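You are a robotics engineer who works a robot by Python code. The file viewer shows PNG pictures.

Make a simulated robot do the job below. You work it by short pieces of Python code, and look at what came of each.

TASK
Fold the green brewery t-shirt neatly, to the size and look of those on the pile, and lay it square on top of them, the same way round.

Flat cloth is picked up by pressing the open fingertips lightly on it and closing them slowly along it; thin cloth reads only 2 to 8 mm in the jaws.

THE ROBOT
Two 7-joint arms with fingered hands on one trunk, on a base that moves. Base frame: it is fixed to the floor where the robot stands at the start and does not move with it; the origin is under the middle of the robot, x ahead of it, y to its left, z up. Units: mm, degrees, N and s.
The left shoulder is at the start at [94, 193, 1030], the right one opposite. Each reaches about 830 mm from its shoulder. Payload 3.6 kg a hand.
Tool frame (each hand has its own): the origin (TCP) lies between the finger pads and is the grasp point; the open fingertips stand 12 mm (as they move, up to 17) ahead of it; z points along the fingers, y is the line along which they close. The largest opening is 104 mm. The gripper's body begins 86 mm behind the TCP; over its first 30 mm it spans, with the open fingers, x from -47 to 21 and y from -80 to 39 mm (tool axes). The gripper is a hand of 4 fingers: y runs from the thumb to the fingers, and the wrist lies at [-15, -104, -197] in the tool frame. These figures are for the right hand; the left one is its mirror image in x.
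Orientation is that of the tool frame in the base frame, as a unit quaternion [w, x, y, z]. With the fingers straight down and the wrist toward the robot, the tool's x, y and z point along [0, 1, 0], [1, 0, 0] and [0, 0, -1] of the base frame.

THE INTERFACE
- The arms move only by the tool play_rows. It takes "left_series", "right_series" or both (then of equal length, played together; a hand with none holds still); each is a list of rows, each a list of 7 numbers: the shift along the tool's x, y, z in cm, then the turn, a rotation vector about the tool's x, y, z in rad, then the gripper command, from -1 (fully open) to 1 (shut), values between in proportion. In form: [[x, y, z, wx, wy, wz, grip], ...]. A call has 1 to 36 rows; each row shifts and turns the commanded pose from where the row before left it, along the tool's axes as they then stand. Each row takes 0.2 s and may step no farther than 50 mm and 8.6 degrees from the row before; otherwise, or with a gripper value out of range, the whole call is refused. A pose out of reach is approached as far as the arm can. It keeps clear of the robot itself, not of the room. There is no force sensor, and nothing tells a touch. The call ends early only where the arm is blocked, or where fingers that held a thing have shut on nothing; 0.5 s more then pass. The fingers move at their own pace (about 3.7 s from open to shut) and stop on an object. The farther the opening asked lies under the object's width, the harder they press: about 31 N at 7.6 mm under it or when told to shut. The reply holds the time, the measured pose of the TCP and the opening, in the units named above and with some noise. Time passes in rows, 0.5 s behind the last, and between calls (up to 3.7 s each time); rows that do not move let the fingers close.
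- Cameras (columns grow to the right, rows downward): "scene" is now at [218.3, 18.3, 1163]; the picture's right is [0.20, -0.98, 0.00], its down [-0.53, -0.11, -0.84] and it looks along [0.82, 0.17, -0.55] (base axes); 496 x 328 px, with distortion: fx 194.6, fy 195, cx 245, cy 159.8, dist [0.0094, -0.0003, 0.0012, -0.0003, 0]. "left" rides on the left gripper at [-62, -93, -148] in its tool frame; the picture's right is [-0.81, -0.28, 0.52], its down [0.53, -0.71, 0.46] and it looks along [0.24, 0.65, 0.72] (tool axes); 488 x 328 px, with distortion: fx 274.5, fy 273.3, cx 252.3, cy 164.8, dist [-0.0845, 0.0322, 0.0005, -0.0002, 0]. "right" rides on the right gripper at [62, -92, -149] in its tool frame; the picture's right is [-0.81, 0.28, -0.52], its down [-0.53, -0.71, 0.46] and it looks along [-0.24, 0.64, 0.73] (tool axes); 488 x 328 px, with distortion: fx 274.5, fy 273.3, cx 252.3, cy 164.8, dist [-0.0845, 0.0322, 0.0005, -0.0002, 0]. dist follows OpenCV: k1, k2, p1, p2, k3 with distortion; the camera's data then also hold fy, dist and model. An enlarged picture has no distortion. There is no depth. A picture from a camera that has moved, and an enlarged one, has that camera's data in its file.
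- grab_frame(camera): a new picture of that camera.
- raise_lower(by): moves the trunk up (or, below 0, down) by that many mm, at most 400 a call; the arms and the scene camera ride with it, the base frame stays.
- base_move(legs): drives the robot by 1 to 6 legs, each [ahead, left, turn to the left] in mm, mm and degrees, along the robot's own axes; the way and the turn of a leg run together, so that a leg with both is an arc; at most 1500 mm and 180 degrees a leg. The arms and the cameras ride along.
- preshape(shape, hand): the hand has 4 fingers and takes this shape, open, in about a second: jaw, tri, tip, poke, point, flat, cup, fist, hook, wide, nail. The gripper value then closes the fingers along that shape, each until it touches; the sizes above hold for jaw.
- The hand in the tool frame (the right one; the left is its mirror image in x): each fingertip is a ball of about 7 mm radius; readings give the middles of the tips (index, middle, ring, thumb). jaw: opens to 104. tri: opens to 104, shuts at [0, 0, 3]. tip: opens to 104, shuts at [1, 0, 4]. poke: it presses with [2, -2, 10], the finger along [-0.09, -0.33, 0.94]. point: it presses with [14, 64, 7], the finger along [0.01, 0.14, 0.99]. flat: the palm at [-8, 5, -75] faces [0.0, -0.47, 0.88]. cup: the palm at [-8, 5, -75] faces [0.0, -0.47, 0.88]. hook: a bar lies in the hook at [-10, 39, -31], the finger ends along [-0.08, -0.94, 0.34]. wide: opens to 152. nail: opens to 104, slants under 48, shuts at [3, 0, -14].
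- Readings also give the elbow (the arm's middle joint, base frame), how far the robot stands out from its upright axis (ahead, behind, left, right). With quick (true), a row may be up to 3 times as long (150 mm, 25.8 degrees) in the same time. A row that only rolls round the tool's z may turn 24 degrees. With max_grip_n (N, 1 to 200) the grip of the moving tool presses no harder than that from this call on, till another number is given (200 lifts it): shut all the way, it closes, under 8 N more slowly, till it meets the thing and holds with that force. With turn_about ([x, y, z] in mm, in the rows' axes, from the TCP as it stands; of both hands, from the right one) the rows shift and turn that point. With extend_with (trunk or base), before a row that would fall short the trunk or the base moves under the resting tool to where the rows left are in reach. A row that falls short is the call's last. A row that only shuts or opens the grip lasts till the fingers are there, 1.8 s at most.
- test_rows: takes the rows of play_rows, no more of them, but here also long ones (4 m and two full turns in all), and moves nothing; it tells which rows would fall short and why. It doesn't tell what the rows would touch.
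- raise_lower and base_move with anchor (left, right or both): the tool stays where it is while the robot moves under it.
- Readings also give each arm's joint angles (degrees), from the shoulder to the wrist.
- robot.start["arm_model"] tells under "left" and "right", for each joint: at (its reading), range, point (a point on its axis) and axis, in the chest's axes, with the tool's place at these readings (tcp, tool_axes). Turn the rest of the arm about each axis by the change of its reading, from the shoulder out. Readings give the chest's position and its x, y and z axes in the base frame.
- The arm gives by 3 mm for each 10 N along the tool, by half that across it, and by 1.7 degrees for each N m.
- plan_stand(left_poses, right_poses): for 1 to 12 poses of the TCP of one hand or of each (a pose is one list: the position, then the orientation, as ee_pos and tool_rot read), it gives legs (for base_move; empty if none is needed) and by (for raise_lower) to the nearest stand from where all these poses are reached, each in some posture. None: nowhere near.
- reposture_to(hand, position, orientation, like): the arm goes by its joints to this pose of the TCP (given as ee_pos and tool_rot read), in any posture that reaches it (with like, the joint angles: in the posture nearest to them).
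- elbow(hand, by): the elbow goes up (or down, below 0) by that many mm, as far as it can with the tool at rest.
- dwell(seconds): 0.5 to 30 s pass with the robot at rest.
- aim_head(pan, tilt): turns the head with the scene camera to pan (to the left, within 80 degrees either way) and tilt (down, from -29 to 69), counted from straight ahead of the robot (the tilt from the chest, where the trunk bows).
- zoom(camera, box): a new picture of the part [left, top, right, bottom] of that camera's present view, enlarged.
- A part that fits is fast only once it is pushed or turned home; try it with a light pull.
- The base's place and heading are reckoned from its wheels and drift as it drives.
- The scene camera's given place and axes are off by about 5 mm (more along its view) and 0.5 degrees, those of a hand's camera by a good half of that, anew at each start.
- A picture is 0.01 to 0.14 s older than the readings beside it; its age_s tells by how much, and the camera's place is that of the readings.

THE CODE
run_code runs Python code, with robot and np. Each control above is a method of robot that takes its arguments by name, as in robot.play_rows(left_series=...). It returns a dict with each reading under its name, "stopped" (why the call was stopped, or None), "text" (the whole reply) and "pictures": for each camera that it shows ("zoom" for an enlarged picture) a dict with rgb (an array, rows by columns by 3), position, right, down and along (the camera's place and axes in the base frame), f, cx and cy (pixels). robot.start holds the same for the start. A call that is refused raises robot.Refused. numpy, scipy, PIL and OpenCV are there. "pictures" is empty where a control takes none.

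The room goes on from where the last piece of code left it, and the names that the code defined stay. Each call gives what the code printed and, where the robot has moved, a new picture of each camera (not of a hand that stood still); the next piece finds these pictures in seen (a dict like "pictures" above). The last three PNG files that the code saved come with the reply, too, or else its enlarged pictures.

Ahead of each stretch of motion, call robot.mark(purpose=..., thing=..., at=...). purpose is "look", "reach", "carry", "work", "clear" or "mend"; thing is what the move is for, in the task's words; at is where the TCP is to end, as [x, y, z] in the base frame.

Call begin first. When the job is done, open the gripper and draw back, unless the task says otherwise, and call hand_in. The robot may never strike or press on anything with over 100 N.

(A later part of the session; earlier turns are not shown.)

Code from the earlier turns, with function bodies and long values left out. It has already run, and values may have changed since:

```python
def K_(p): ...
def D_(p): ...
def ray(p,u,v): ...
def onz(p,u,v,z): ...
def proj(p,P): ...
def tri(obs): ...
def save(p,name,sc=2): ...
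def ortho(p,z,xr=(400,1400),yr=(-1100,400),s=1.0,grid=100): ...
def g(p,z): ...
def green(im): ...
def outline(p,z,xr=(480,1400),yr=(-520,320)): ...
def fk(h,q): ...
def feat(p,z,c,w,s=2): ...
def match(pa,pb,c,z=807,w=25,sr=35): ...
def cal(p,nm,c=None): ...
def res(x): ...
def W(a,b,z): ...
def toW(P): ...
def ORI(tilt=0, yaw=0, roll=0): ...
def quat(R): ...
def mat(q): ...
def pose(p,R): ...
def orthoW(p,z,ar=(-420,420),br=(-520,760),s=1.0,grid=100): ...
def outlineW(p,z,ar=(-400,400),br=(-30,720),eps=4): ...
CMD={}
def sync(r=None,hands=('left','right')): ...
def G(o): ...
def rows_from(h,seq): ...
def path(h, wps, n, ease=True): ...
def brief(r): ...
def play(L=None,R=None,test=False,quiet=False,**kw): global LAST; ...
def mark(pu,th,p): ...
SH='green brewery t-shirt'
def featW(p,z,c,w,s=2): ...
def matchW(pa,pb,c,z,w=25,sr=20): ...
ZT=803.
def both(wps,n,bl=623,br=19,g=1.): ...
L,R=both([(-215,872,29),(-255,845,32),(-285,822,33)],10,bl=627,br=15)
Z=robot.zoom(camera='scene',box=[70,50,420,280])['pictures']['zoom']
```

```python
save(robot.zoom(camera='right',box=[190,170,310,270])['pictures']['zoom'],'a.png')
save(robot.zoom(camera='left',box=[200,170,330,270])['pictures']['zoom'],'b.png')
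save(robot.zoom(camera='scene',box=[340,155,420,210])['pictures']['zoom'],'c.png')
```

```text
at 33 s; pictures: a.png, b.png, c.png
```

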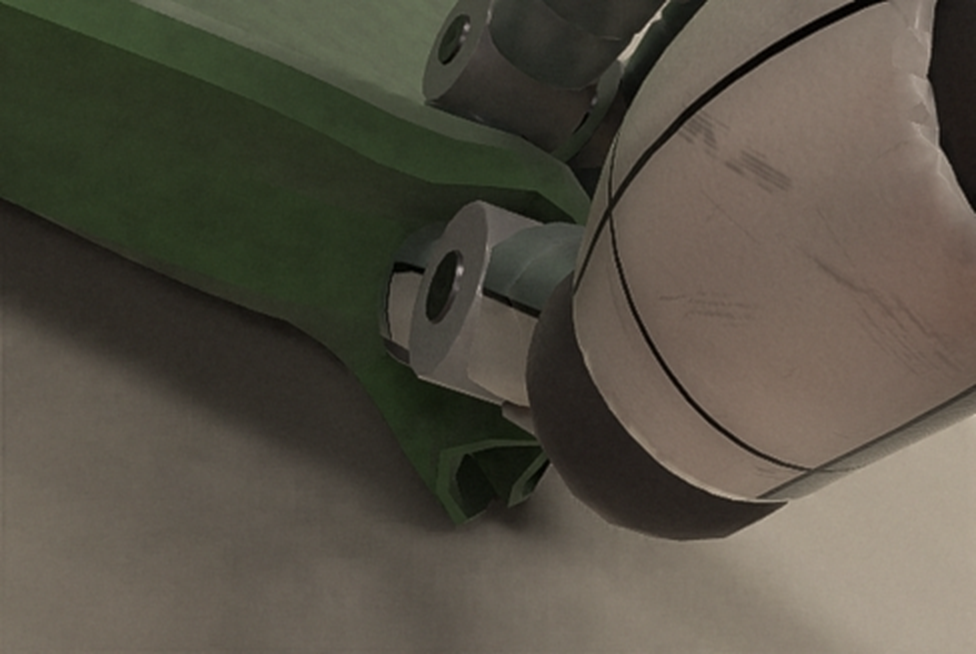

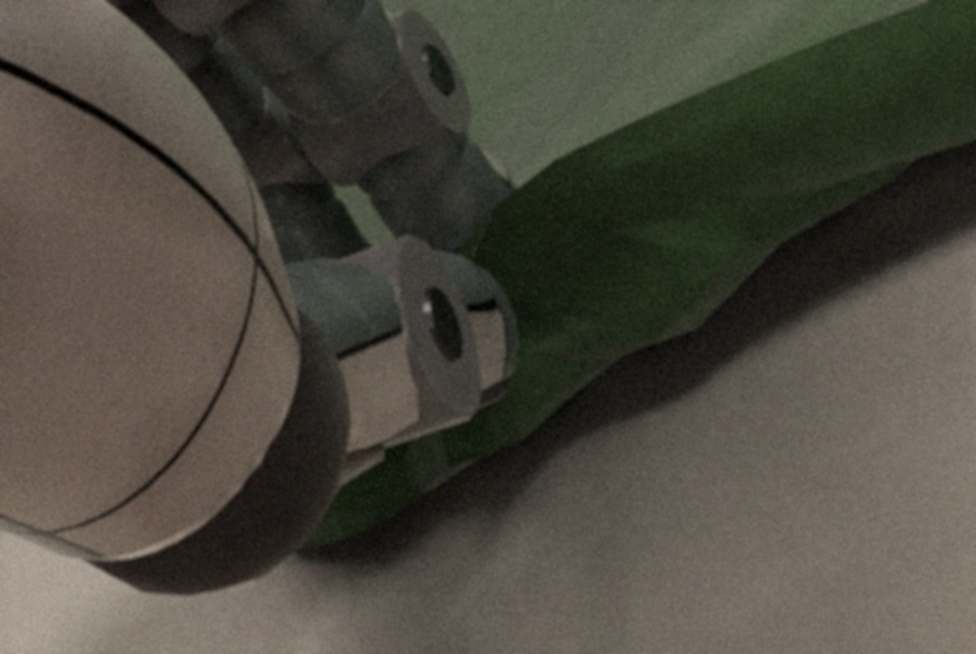

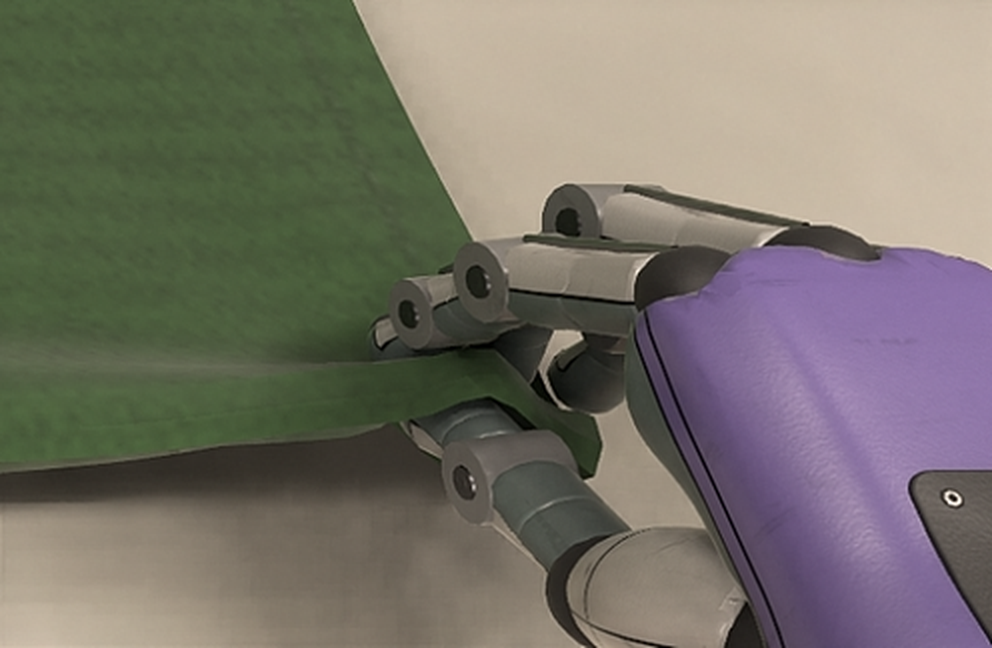

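```python
def both2(wps,n,bl=623,br=19):
    return (path('left',[(W(a,bl,z),ORI(t),G(o)) for a,z,t,o in wps],n),path('right',[(W(a,br,z),ORI(t),G(o)) for a,z,t,o in wps],n))
mark('clear',SH,W(-295,15,865))
L=[(W(-286-i,627,823+i),ORI(33),G(o)) for i,o in enumerate((16,22,28,32))];R=[(W(-286-i,15,823+i),ORI(33),G(o)) for i,o in enumerate((16,22,28,32))]
c0={h:list(CMD[h]) for h in CMD};CMD['left']=list(L[-1]);CMD['right']=list(R[-1])
L2,R2=both2([(-298,840,29,36),(-295,872,22,44)],5,bl=630,br=12);CMD.update(c0)
L+=L2;R+=R2
play(L,R,test=True)
r=play(L,R)
Z=robot.zoom(camera='scene',box=[70,50,420,280])['pictures']['zoom'];save(Z,'a.png')
print(outlineW(cal(Z,'scene'),ZT).tolist())
```

```text
left hand would fall short: row 8, 9 (row 8: joint 4 at its end (1 is at the shoulder); short by 12.0 mm and 2.0 degrees; the last pose is in reach with the trunk moved by 50.0 mm; with extend_with the robot looks for a place from which the rows are in reach)
right hand would fall short: row 8, 9 (row 8: joint 4 at its end (1 is at the shoulder); short by 8.0 mm and 2.0 degrees; the last pose is in reach with the trunk moved by 50.0 mm; with extend_with the robot looks for a place from which the rows are in reach)
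left fingertips at the last pose, as now bent (base frame): [[627.0, 150.0, 873.0], [625.0, 167.0, 873.0], [616.0, 184.0, 873.0], [613.0, 155.0, 872.0]]
right fingertips at the last pose, as now bent (base frame): [[696.0, -449.0, 872.0], [695.0, -466.0, 872.0], [693.0, -484.0, 874.0], [683.0, -455.0, 871.0]]
stopped: None t 34.9 chest [338.5, -182.1, 1163.5]
left W [-297.1  630.3  852.1] err [ -2.1   0.3 -19.9] rot err [-4.5  0.  -0.1] gap 39.5 tips [[-6.2, 28.0, 4.2], [11.2, 27.1, 4.1], [27.0, 28.3, 1.5], [0.2, -29.8, 2.8]] q [84.0, 98.8, -109.5, 144.0, -37.3, -50.5, 112.3]
right W [-296.9   11.6  855.8] err [ -1.9  -0.4 -16.2] rot err [-3.1 -0.1  0.1] gap 41.1 tips [[5.0, 28.4, 4.0], [-11.1, 27.6, 4.0], [-28.0, 27.7, 0.2], [0.2, -29.5, 3.4]] q [-53.5, 69.9, 37.2, 144.0, -24.4, -40.0, 92.9]
[[201, 531], [45, 629], [-72, 671], [-87, 686], [-132, 667], [-180, 664], [-221, 670], [-234, 660], [-246, 664], [-247, 679], [-257, 666], [-274, 659], [-287, 636], [-283, 618], [-291, 532], [-290, 264], [-299, 93], [-292, 14], [-307, -2], [-298, -17], [-282, -23], [-270, -17], [-240, -18], [-222, -10], [81, -7], [82, 400], [90, 404], [127, 388], [140, 393], [212, 510], [212, 519]]
at 35 s; pictures: scene, right, left, a.png
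```

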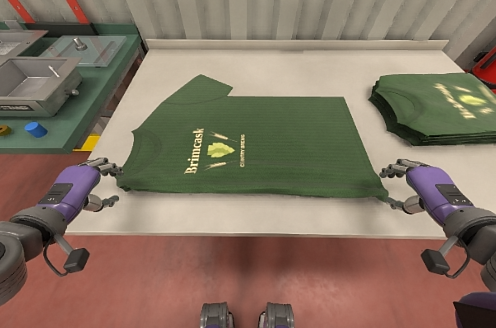

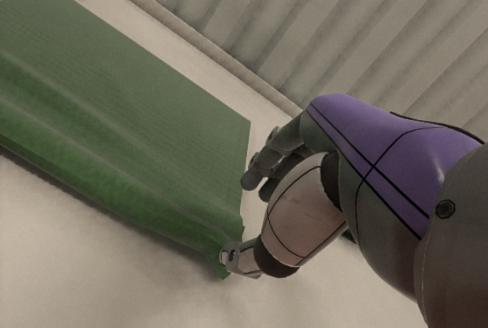

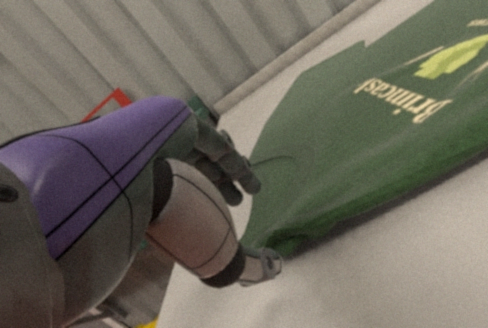

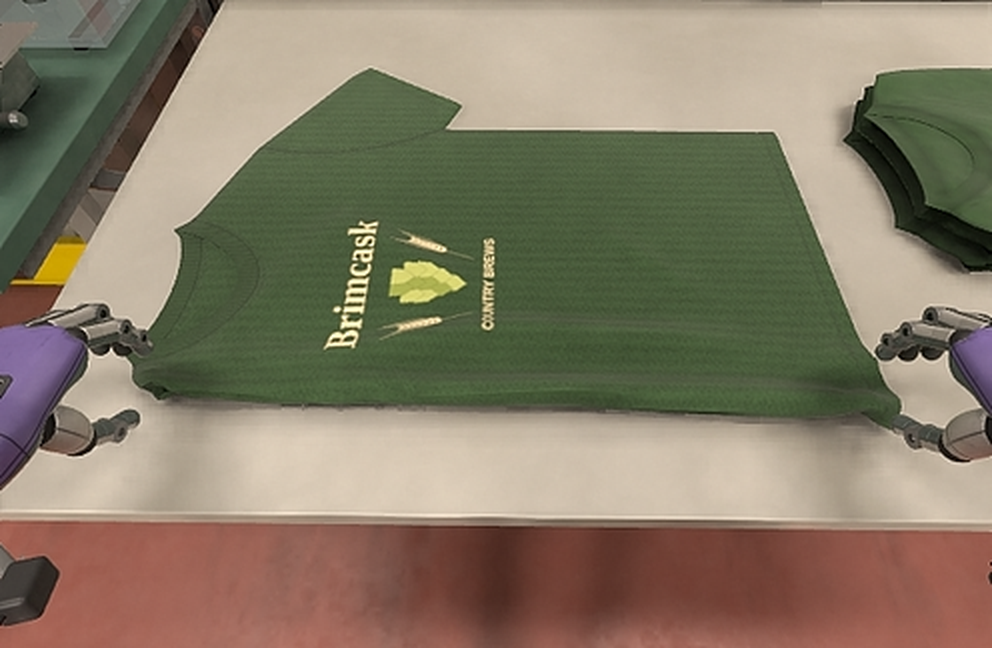

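```python
save(robot.zoom(camera='right',box=[170,190,300,300])['pictures']['zoom'],'a.png')
save(robot.zoom(camera='scene',box=[340,160,420,215])['pictures']['zoom'],'b.png')
save(robot.zoom(camera='scene',box=[95,155,175,210])['pictures']['zoom'],'c.png')
sync();CMD['left'][2]=CMD['right'][2]=G(40)
L,R=both2([(-270,870,18,46),(-150,885,8,58),(-20,850,0,62),(-20,812,0,62),(-20,850,0,0),(-110,980,-5,0),(-200,1050,-10,0),(-130,960,-18,0),(-35,822,-28,0)],36)
play(L,R,test=True)
```

```text
left hand would fall short: row 1, 2 (row 1: joint 4 at its end (1 is at the shoulder); short by 6.0 mm and 1.0 degrees; another posture of the arm reaches the last pose; with extend_with the robot looks for a place from which the rows are in reach)
right hand would fall short: row 2 (row 2: joint 4 at its end (1 is at the shoulder); short by 11.0 mm and 2.0 degrees; another posture of the arm reaches the last pose; with extend_with the robot looks for a place from which the rows are in reach)
left fingertips at the last pose, as now bent (base frame): [[897.0, 176.0, 803.0], [895.0, 193.0, 803.0], [895.0, 209.0, 806.0], [847.0, 177.0, 831.0]]
right fingertips at the last pose, as now bent (base frame): [[965.0, -411.0, 805.0], [967.0, -427.0, 805.0], [971.0, -444.0, 809.0], [916.0, -423.0, 833.0]]
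at 35 s; pictures: scene, a.png, b.png, c.png
```

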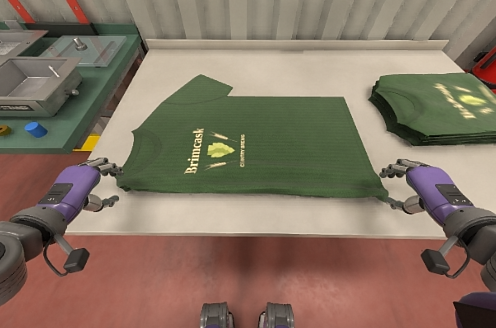

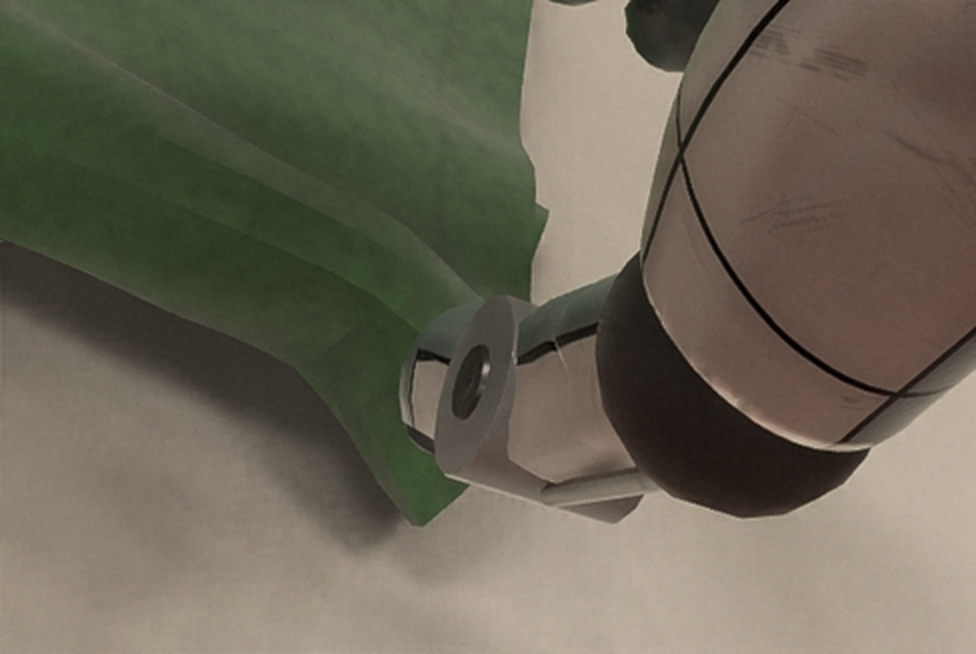

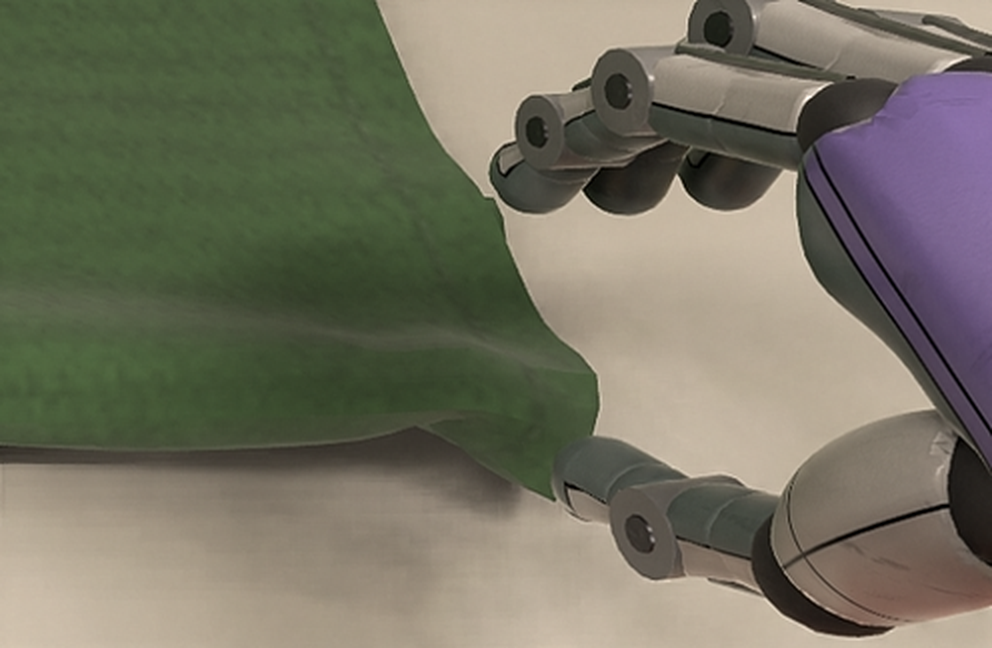

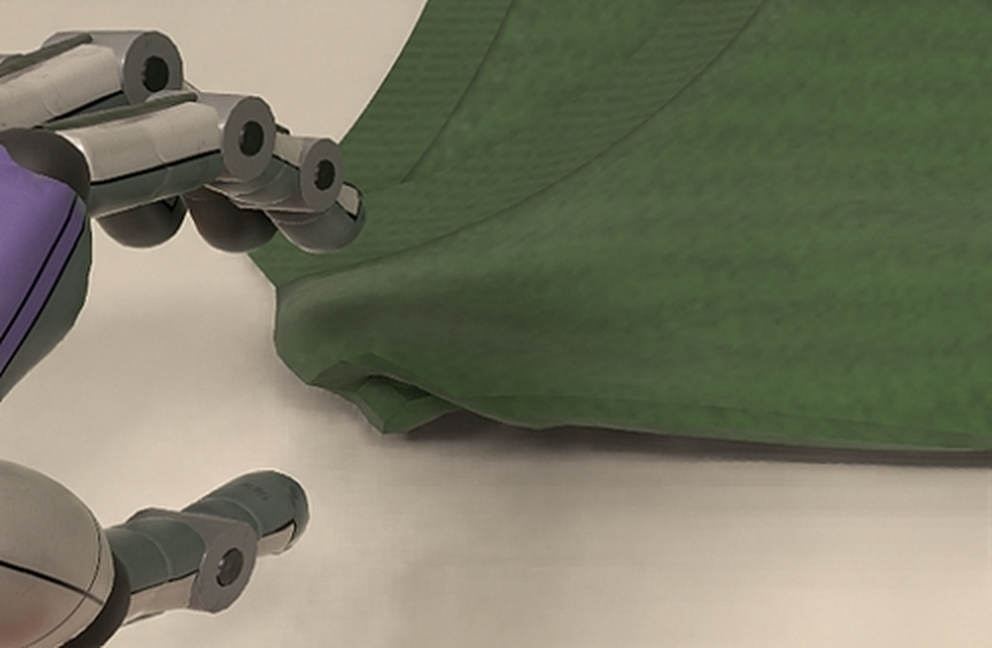

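```python
def ok(L=None,R=None):
    a={}
    if L is not None:a['left_series']=rows_from('left',L)
    if R is not None:a['right_series']=rows_from('right',R)
    t=robot.test_rows(**a)['text']
    g=t.startswith('every row')
    if not g:print(t)
    return g
L,R=both2([(-270,857,21,44),(-190,866,11,52),(-90,866,3,60),(-20,840,0,64)],11,bl=626,br=17)
if ok(L,R):
    mark('reach',SH,W(-20,19,811));r=play(L,R)
    Z=robot.zoom(camera='scene',box=[70,30,420,260])['pictures']['zoom'];save(Z,'a.png')
    print(outlineW(cal(Z,'scene'),ZT).tolist())
    save(np.hstack([orthoW(cal(seen['left'],'left'),ZT,(-180,220),(400,760),1.4,50),orthoW(cal(seen['right'],'right'),ZT,(-180,220),(-200,160),1.4,50)]),'b.png',1)
```

```text
stopped: None t 37.5 chest [338.3, -182.1, 1165.3]
left W [-20.  625.5 838.5] err [-0.  -0.5 -1.5] rot err [ 0.5 -0.5 -0. ] gap 64.7 tips [[-5.8, 39.2, 4.3], [10.9, 38.4, 3.3], [26.5, 38.4, 1.1], [0.7, -39.2, 2.8]] q [104.7, 51.9, -89.7, 79.2, 61.1, -46.3, 38.7]
right W [-19.7  18.6 840.5] err [0.3 1.6 0.5] rot err [ 0.1  0.3 -0.4] gap 62.5 tips [[6.0, 37.8, 4.2], [-10.8, 38.0, 3.7], [-28.1, 39.4, 0.4], [-0.3, -39.9, 3.1]] q [-47.3, 134.6, 43.2, 79.5, 75.2, -25.7, 50.9]
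[[194, 537], [44, 630], [-8, 649], [-34, 642], [-37, 659], [-75, 672], [-87, 685], [-120, 670], [-154, 664], [-207, 668], [-243, 684], [-256, 667], [-273, 661], [-287, 637], [-283, 618], [-291, 535], [-290, 265], [-299, 97], [-293, 14], [-307, -1], [-306, -10], [-282, -23], [-269, -17], [-241, -18], [-224, -10], [-34, -9], [-32, 2], [-23, 2], [-3, -11], [69, -14], [54, 5], [80, 6], [82, 398], [91, 404], [127, 388], [138, 390], [213, 514]]
at 37 s; pictures: scene, right, left, a.png, b.png
```

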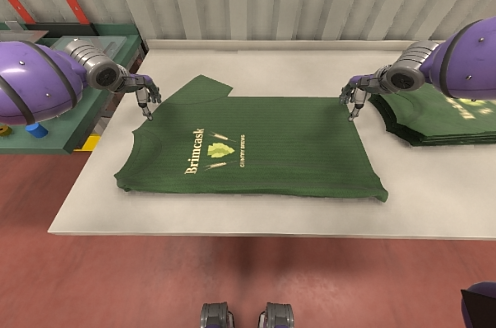

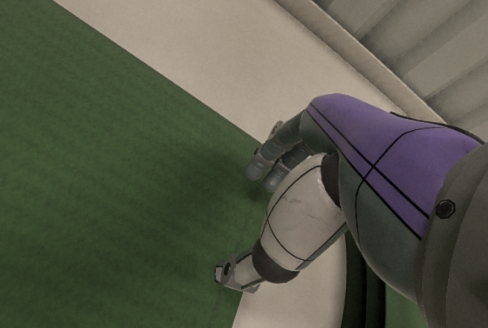

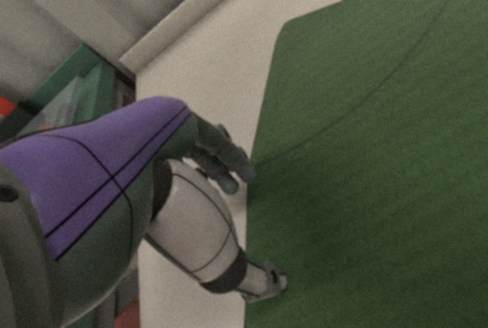

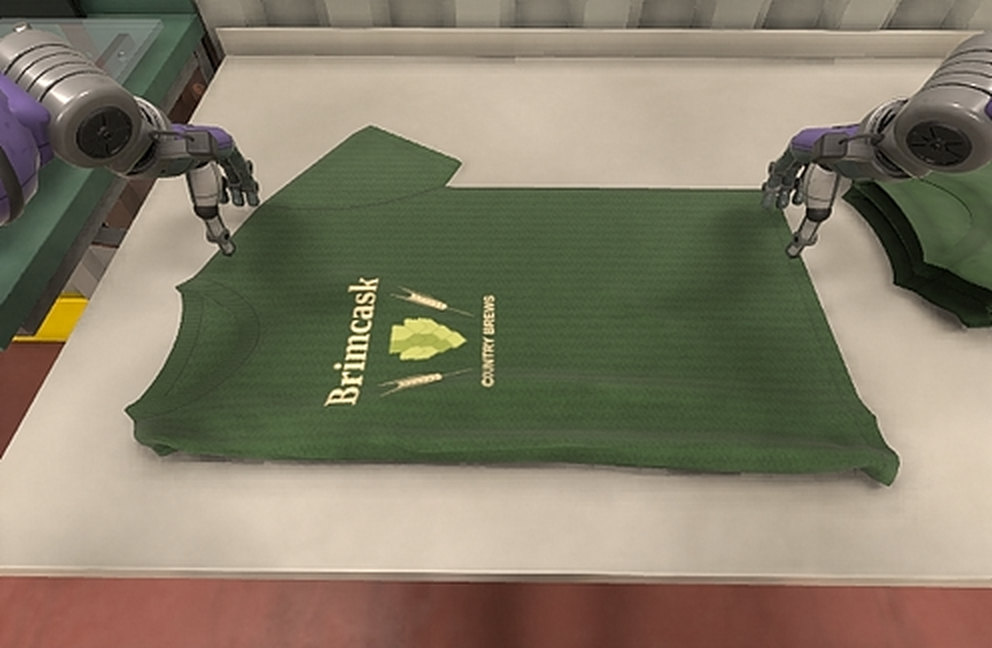

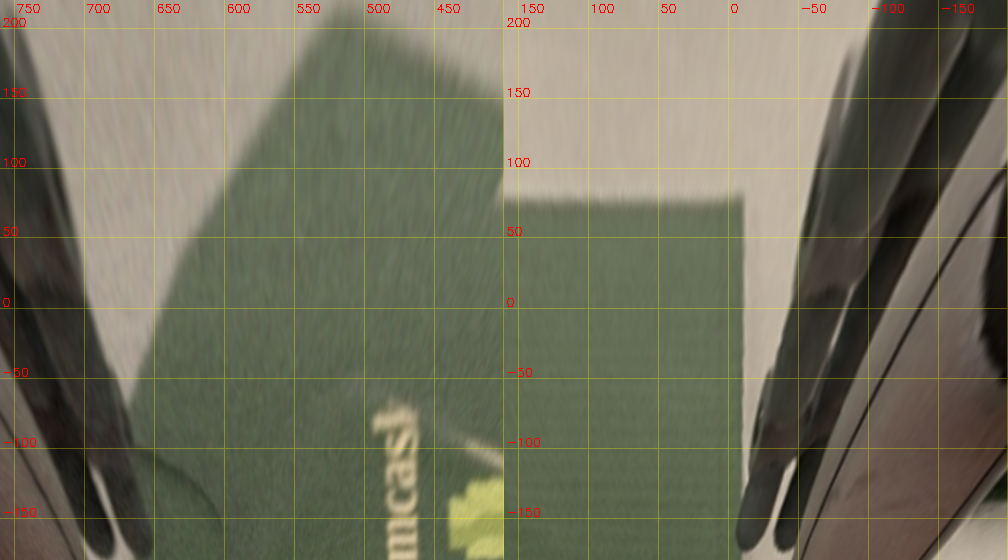

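```python
sync()
for h in CMD: CMD[h][2]=G(64)
mark('work',SH,W(-55,19,811))
L,R=both2([(-22,820,0,64),(-22,811,0,64)],4,bl=622,br=18)
for i in range(13):
    o=max(0,64-5.4*(i+1));ol=max(6,64-5.4*i)
    a=-22-33*(64-ol)/58
    L.append((W(a,622,810.5),ORI(),G(o)));R.append((W(a,18,810.5),ORI(),G(o)))
if ok(L,R):
    r=play(L,R)
    Z=robot.zoom(camera='scene',box=[70,30,420,260])['pictures']['zoom'];save(Z,'a.png')
    print(outlineW(cal(Z,'scene'),ZT).tolist())
```

```text
stopped: None t 42.0 chest [337.6, -182.2, 1163.9]
left W [-55.1 622.1 812.7] err [-0.1  0.1  2.2] rot err [-0.4  0.5 -0. ] gap 11.2 tips [[0.3, 14.8, 2.8], [10.8, 11.9, 2.9], [28.3, 10.2, -0.2], [0.4, 0.0, -1.8]] q [101.8, 56.5, -91.7, 88.5, 52.0, -45.0, 48.4]
right W [-54.6  18.4 813.5] err [0.4 0.4 3. ] rot err [-0.4 -0.1  0.1] gap 7.4 tips [[6.8, 13.2, 2.9], [-11.3, 10.0, 3.7], [-27.3, 6.5, -0.3], [2.2, -0.2, -1.5]] q [-49.4, 129.5, 44.1, 88.1, 56.8, -27.4, 66.2]
[[-72, 681], [-99, 663], [-135, 658], [-182, 666], [-212, 681], [-270, 640], [-279, 324], [-292, 137], [-290, 18], [-295, -14], [-286, -19], [-243, -18], [-216, -10], [-101, -9], [-65, -15], [-61, -2], [-47, -6], [-50, 22], [-28, 10], [-22, -5], [-11, 1], [-15, 17], [-8, 23], [7, 9], [19, 13], [32, 208], [33, 405], [42, 408], [86, 395], [158, 527], [137, 547], [-4, 626], [-18, 624], [-31, 633], [-51, 623], [-54, 630], [-44, 656], [-49, 662], [-67, 662]]
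at 42 s; pictures: scene, right, left, a.png
```

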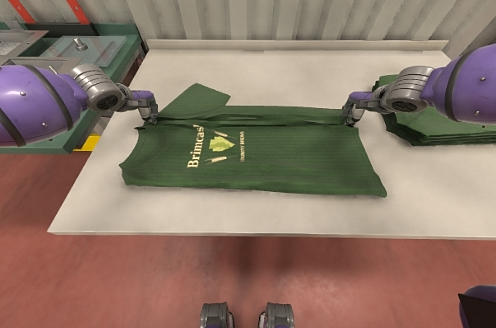

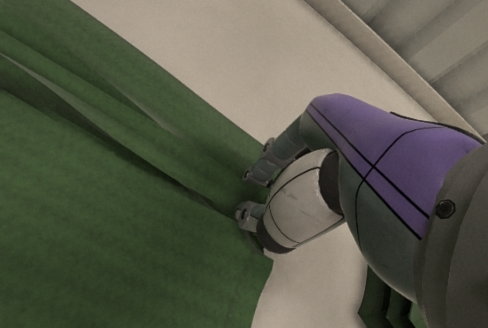

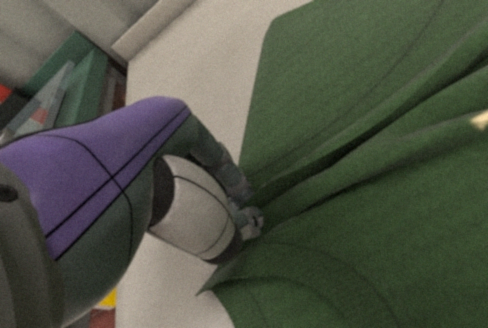

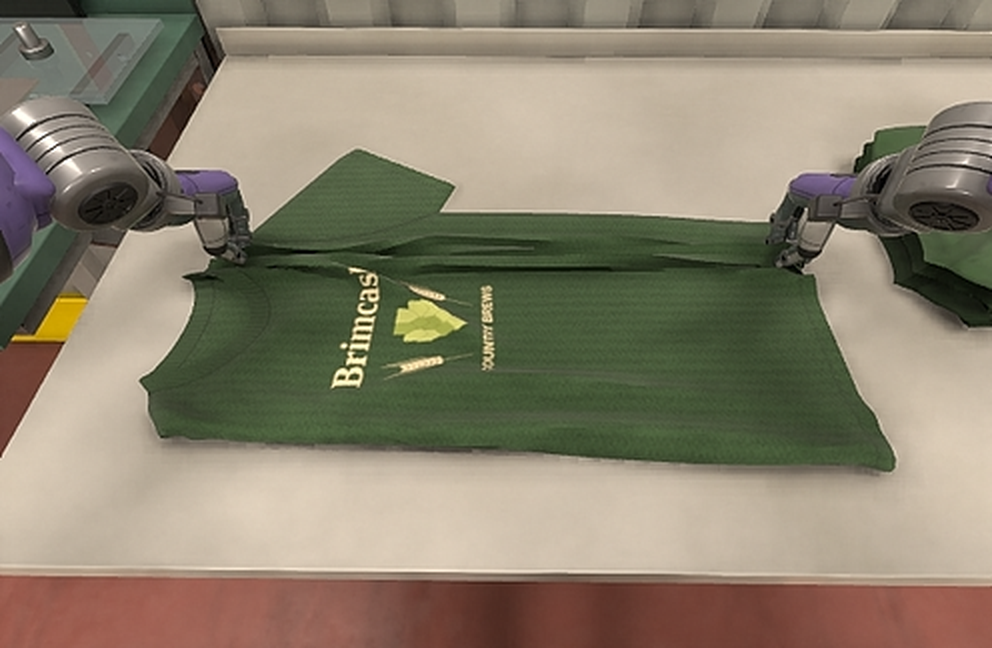

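```python
up=[(-62,845,0),(-140,925,-3),(-225,1005,-8),(-272,1052,-12)]
down=[(-262,1033,-14),(-215,1000,-18),(-155,920,-24),(-105,872,-29),(-65,845,-32),(-36,824,-33)]
L,R=both(up+down,36,bl=625,br=15);print(ok(L,R))
L,R=both(up,18,bl=625,br=15)
if ok(L,R):
    mark('work',SH,W(-272,15,1052));r=play(L,R)
    Z=robot.zoom(camera='scene',box=[0,0,496,328])['pictures']['zoom'];save(Z,'a.png')
```

```text
right hand would fall short: row 35, 36 (row 35: joint 1, 2 at its end (1 is at the shoulder); short by 6.0 mm and 0.0 degrees; another posture of the arm reaches the last pose; with extend_with the robot looks for a place from which the rows are in reach)
left fingertips at the last pose, as now bent (base frame): [[883.0, 182.0, 813.0], [880.0, 194.0, 814.0], [876.0, 211.0, 819.0], [873.0, 182.0, 826.0]]
right fingertips at the last pose, as now bent (base frame): [[950.0, -418.0, 813.0], [949.0, -435.0, 817.0], [951.0, -452.0, 820.0], [942.0, -423.0, 825.0]]
False
stopped: None t 46.3 chest [338.3, -182.1, 1164.6]
left W [-273.8  624.1 1050.6] err [-1.8 -0.9 -1.4] rot err [-0.5  0.3 -0. ] gap 8.3 tips [[-1.7, 14.7, 4.7], [12.2, 11.5, 4.7], [26.9, 8.4, -0.1], [-1.5, 0.3, -1.4]] q [125.8, 84.2, -72.6, 130.9, 87.7, -90.3, 46.0]
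right W [-273.2   16.3 1050.8] err [-1.2  1.3 -1.2] rot err [-0.2 -0.2  0. ] gap 6.8 tips [[6.8, 13.2, 2.9], [-10.7, 8.5, 2.8], [-27.5, 5.5, 0.2], [2.7, 0.7, -0.2]] q [3.9, 95.0, 46.9, 129.9, 90.0, -85.4, 43.8]
at 46 s; pictures: scene, right, left, a.png
```

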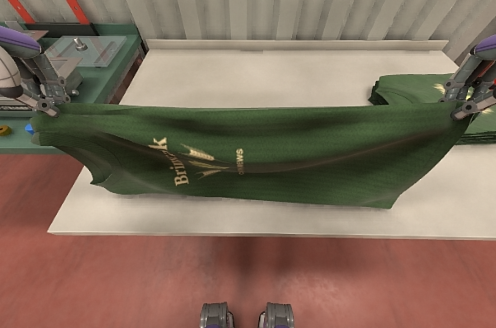

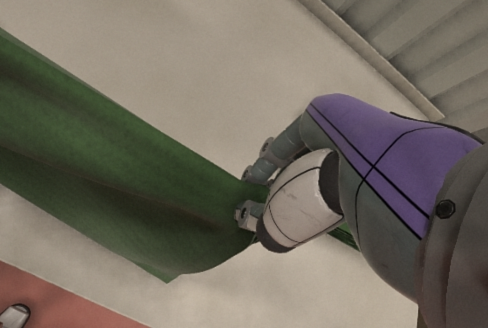

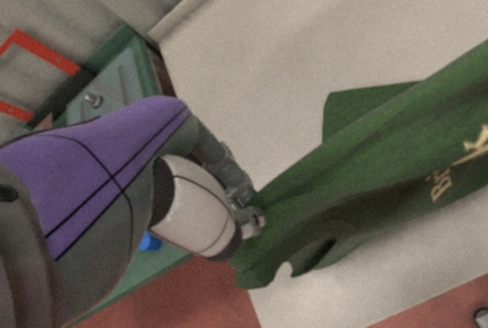

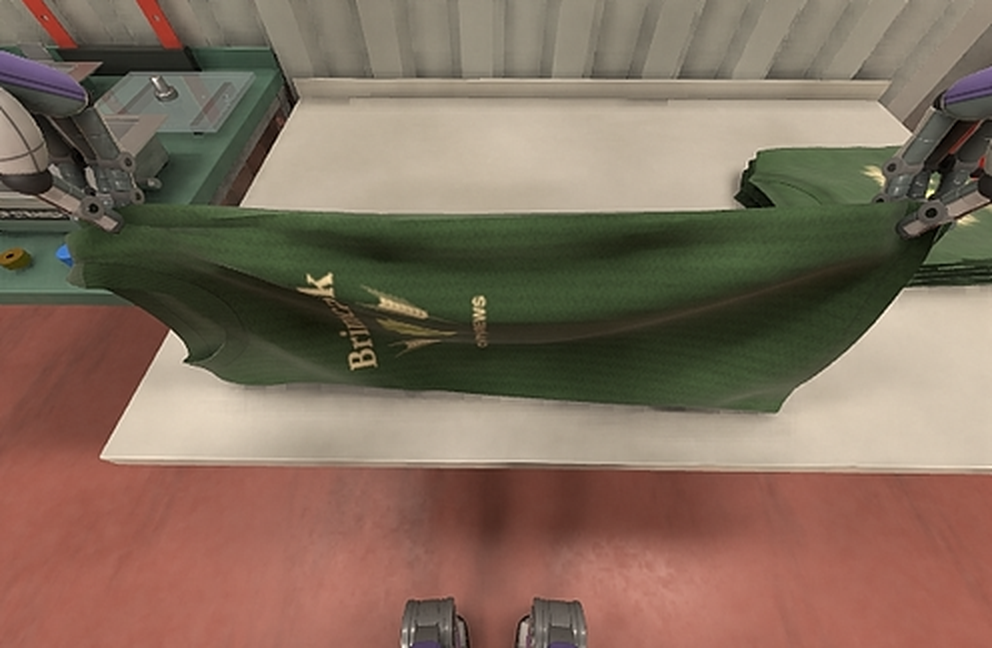

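```python
S8=dict(seen);lc=cal(S8['left'],'left');sc=cal(S8['scene'],'scene');rc=cal(S8['right'],'right')
for u,v in((328,92),(420,81),(322,138)):print('L',toW(onz(lc,u,v,803)))
for u,v in((390,208),(300,204),(200,196),(115,193)):print('S',toW(onz(sc,u,v,808)))
X,e=tri([(sc,390,208),(rc,168,282)]);print(toW(X),e)
save(robot.zoom(camera='left',box=[288,40,488,180])['pictures']['zoom'],'a.png')
save(robot.zoom(camera='left',box=[200,170,440,328])['pictures']['zoom'],'b.png')
for t,zz in((-30,824),(-27,823)):
    down=[(-262,1033,-14),(-215,1000,-18),(-155,920,-22),(-105,872,t+3),(-65,845,t+1),(-36,zz,t)]
    L,R=both(down,22,bl=625,br=15);print(ok(L,R))
```

```text
L [-60.029 503.824 803.   ]
L [-136.464  387.776  803.   ]
L [-128.086  555.265  803.   ]
S [-326.576   -9.447  808.   ]
S [-319.82   201.651  808.   ]
S [-302.032  445.279  808.   ]
S [-295.847  657.423  808.   ]
[-328.612   -4.028  814.68 ] [np.float64(0.3087265043546818), np.float64(0.44814778566635965)]
right hand would fall short: row 22 (row 22: joint 1, 2 at its end (1 is at the shoulder); short by 6.0 mm and 0.0 degrees; another posture of the arm reaches the last pose; with extend_with the robot looks for a place from which the rows are in reach)
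left fingertips at the last pose, as now bent (base frame): [[883.0, 181.0, 813.0], [879.0, 195.0, 815.0], [876.0, 210.0, 820.0], [873.0, 181.0, 825.0]]
right fingertips at the last pose, as now bent (base frame): [[951.0, -417.0, 814.0], [950.0, -435.0, 817.0], [951.0, -452.0, 821.0], [943.0, -422.0, 825.0]]
False
True
at 48 s; pictures: scene, a.png, b.png
```

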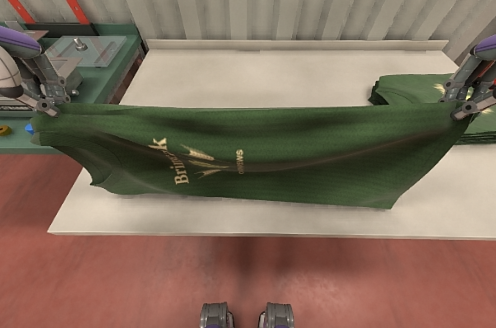

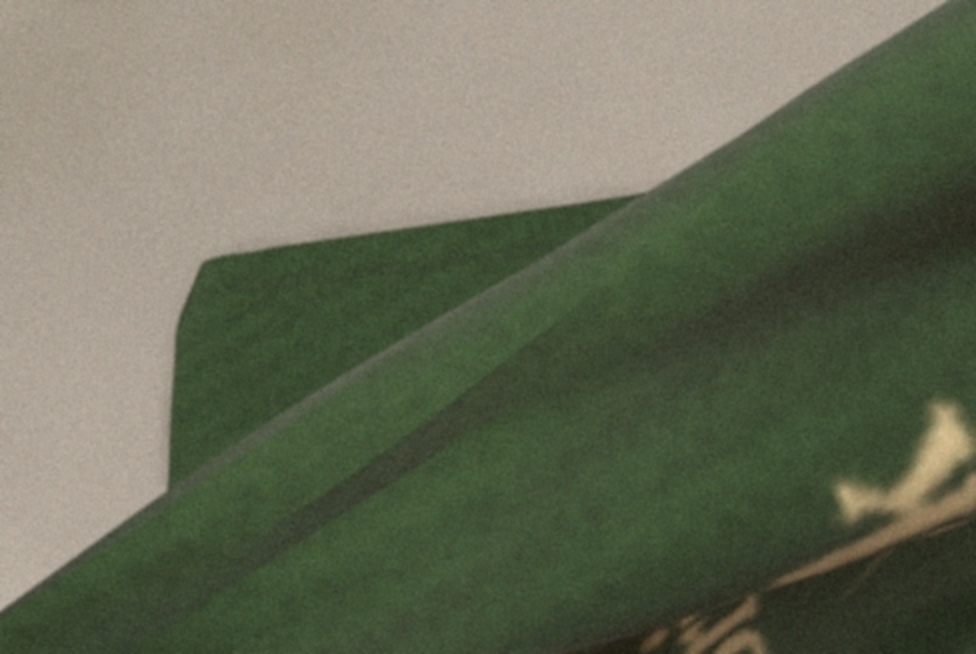

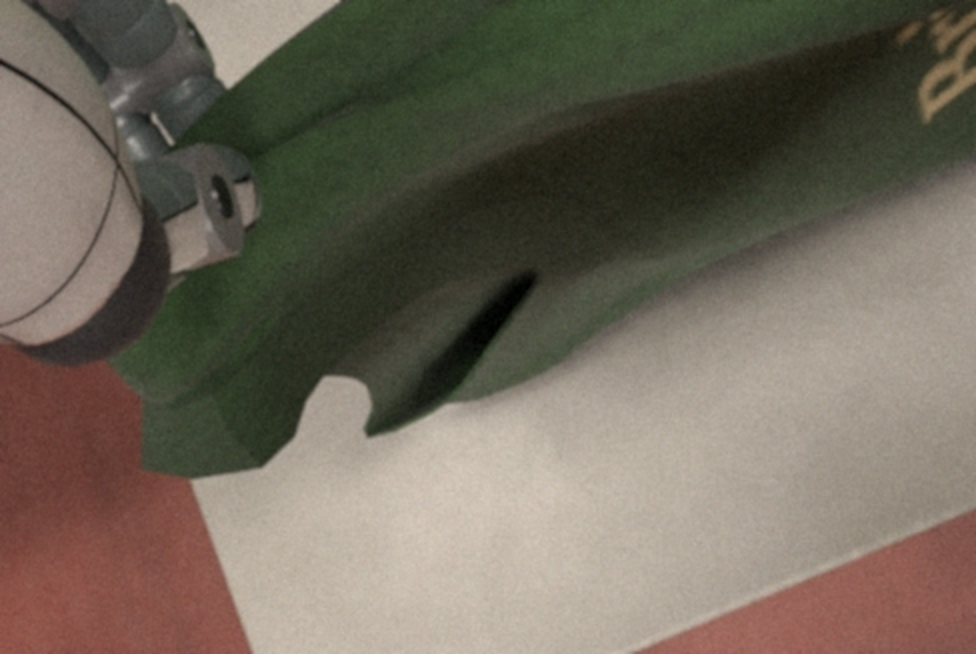

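```python
down=[(-262,1033,-14),(-215,1000,-18),(-155,920,-22),(-105,872,-25),(-65,845,-27)]
L,R=both(down,20,bl=625,br=15)
if ok(L,R):
    mark('work',SH,W(-36,15,823));r=play(L,R)
    Z=robot.zoom(camera='scene',box=[70,30,420,260])['pictures']['zoom'];save(Z,'a.png')
    print(outlineW(cal(Z,'scene'),808).tolist())
```

```text
stopped: None t 52.1 chest [338.7, -182.1, 1164.1]
left W [-65.5 624.8 844.7] err [-0.5 -0.2 -0.3] rot err [-0.4  0.4  0.2] gap 8.2 tips [[-1.7, 14.7, 4.7], [12.4, 11.4, 2.6], [26.9, 8.4, -0.1], [-1.5, 0.3, -1.4]] q [108.6, 42.8, -87.8, 63.0, 81.4, -72.4, 20.6]
right W [-65.8  14.7 844.6] err [-0.8 -0.3 -0.4] rot err [-0.2 -0.1  0.2] gap 6.8 tips [[6.8, 13.2, 2.9], [-10.7, 8.5, 2.8], [-27.5, 5.5, 0.2], [2.7, 0.7, -0.2]] q [-50.8, 141.2, 49.7, 62.4, 111.1, -54.9, 17.3]
[[-20, -29], [-38, -11], [-34, -3], [4, -11], [-17, 192], [-25, 427], [-11, 650], [-25, 644], [-36, 648], [-29, 661], [-17, 666], [-16, 677], [-33, 680], [-41, 688], [-66, 686], [-84, 694], [-128, 665], [-174, 656], [-223, 662], [-251, 676], [-265, 661], [-278, 661], [-289, 653], [-305, 308], [-304, 80], [-313, -4], [-286, -20], [-135, -14]]
at 52 s; pictures: scene, right, left, a.png
```

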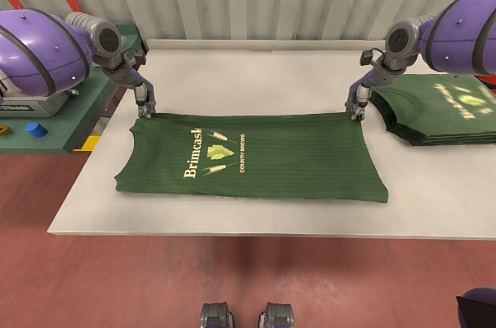

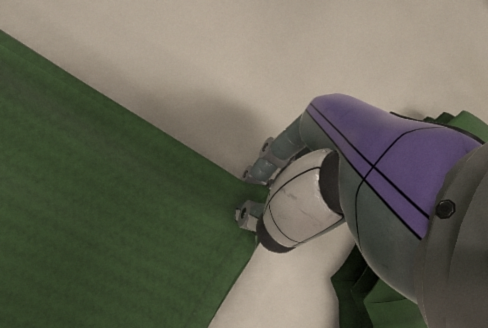

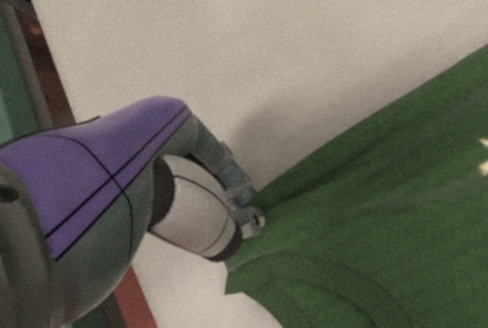

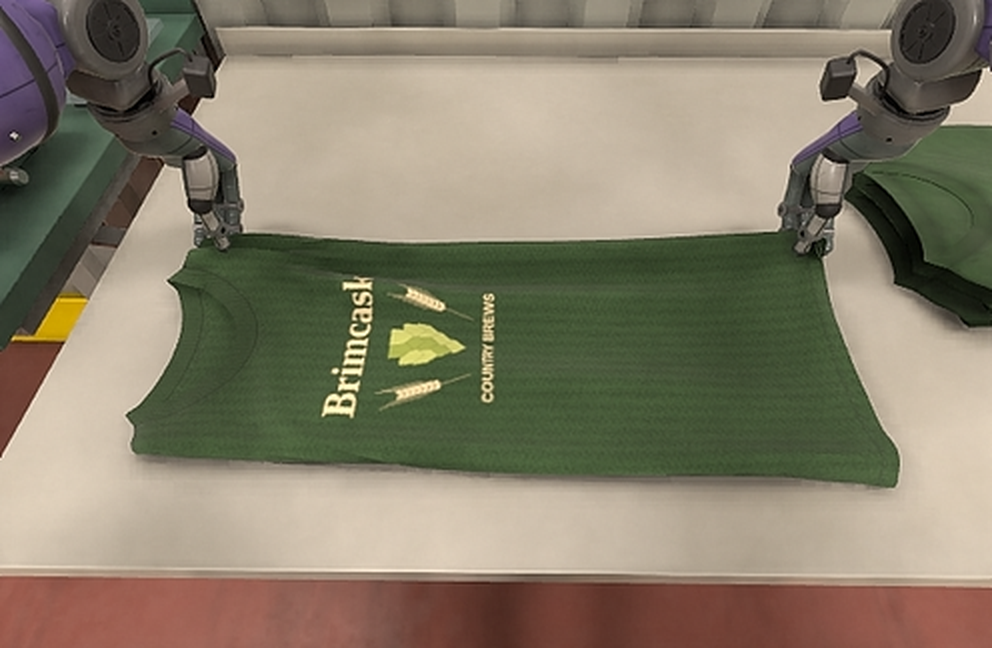

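```python
S9=dict(seen)
save(orthoW(cal(Z,'scene'),812,(-360,60),(-80,740),1.4,50),'a.png',1)
save(robot.zoom(camera='scene',box=[320,95,390,140])['pictures']['zoom'],'b.png')
save(robot.zoom(camera='scene',box=[115,95,185,140])['pictures']['zoom'],'c.png')
```

```text
at 53 s; pictures: a.png, b.png, c.png
```

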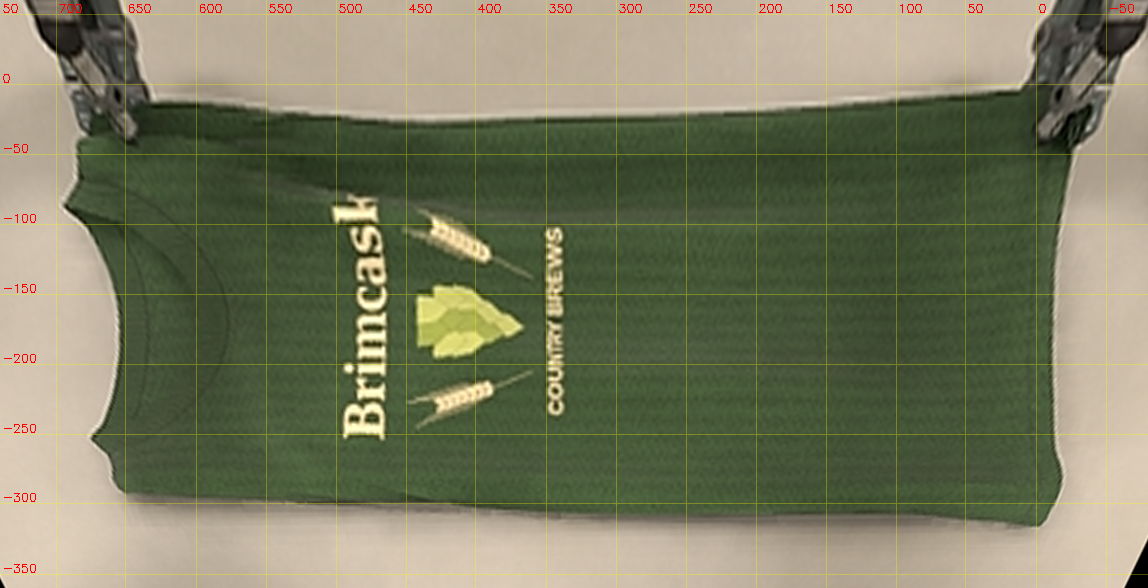

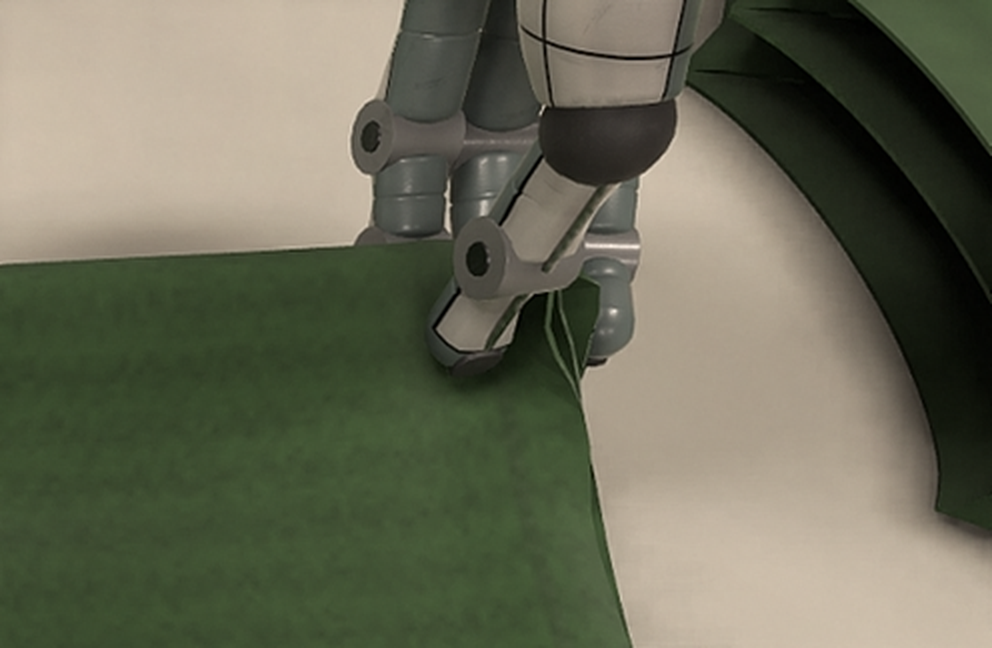

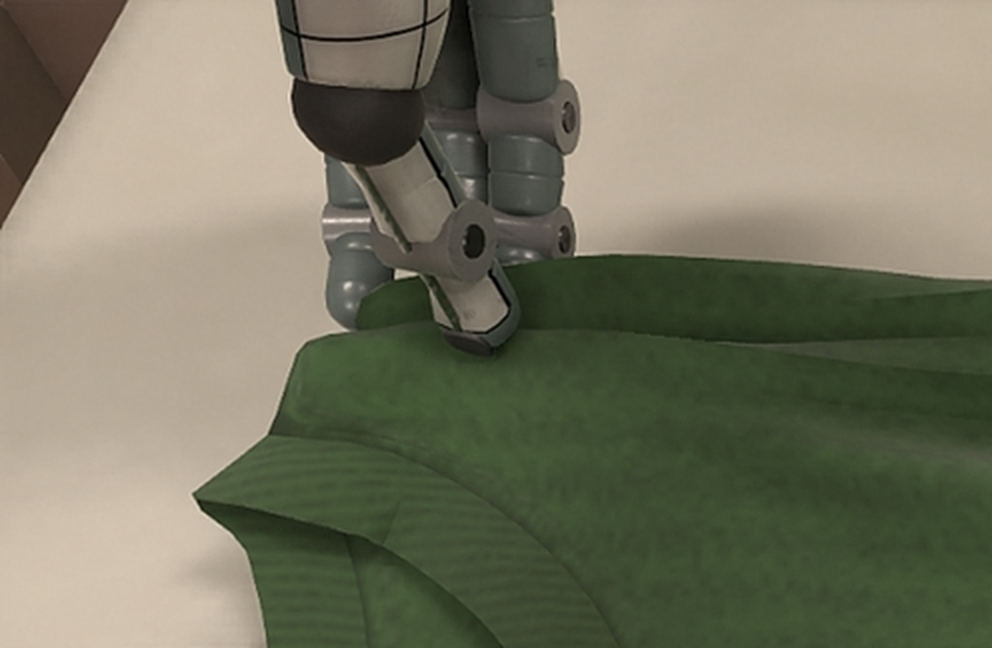

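```python
def seq(h,wps_list):
    c=list(CMD[h]);out=[]
    for wps,n,e in wps_list:
        out+=path(h,wps,n,e);CMD[h]=list(out[-1])
    CMD[h]=c;return out
def fin(h,a,b):
    return seq(h,[([(W(a,b,824),ORI(-27),1.)],4,True)])
L=fin('left',-40,625);R=fin('right',-58,15)
if ok(L,R):
    mark('work',SH,W(-58,15,824));r=play(L,R,quiet=True)
    def rel(h,a,b,db):
        s=[(W(a+1+i,b,824.5+.7*i),ORI(-27),G(o)) for i,o in enumerate((18,24,30,35))]
        c=list(CMD[h]);CMD[h]=list(s[-1]);s+=path(h,[(W(a+20,b+db,842),ORI(-22),G(38)),(W(a+22,b+db,890),ORI(-10),G(48))],6);CMD[h]=c;return s
    L=rel('left',-40,625,3);R=rel('right',-58,15,-3)
    if ok(L,R):
        mark('clear',SH,W(-36,12,890));r=play(L,R)
    Z=robot.zoom(camera='scene',box=[70,30,420,260])['pictures']['zoom'];save(Z,'a.png')
    print(outlineW(cal(Z,'scene'),812).tolist())
    save(orthoW(cal(Z,'scene'),812,(-360,60),(-80,740),1.4,50),'b.png',1)
```

```text
stopped: None t 56.4 chest [338.5, -182.1, 1163.8]
left W [-19.  627.2 890.4] err [-1.  -0.8  0.4] rot err [-0.2  0.3  0.1] gap 47.3 tips [[-6.0, 31.2, 4.4], [11.0, 31.9, 4.0], [28.0, 30.9, 0.0], [0.9, -32.1, 3.3]] q [112.0, 47.7, -87.7, 71.5, 74.0, -61.0, 27.0]
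right W [-36.4  11.4 890.4] err [-0.4 -0.6  0.4] rot err [-0.1 -0.2  0.2] gap 46.1 tips [[6.1, 30.9, 2.9], [-10.4, 31.0, 3.8], [-28.1, 30.9, 0.3], [1.1, -32.2, 3.0]] q [-40.7, 134.7, 45.0, 77.0, 97.2, -40.5, 30.8]
[[-39, 661], [-72, 657], [-83, 673], [-112, 659], [-167, 655], [-206, 662], [-234, 676], [-247, 661], [-268, 658], [-292, 361], [-298, 134], [-309, 5], [-297, -8], [-276, -11], [-195, 0], [-31, -1], [-28, 424], [-19, 616], [-23, 636], [-35, 646]]
at 56 s; pictures: scene, right, left, a.png, b.png
```

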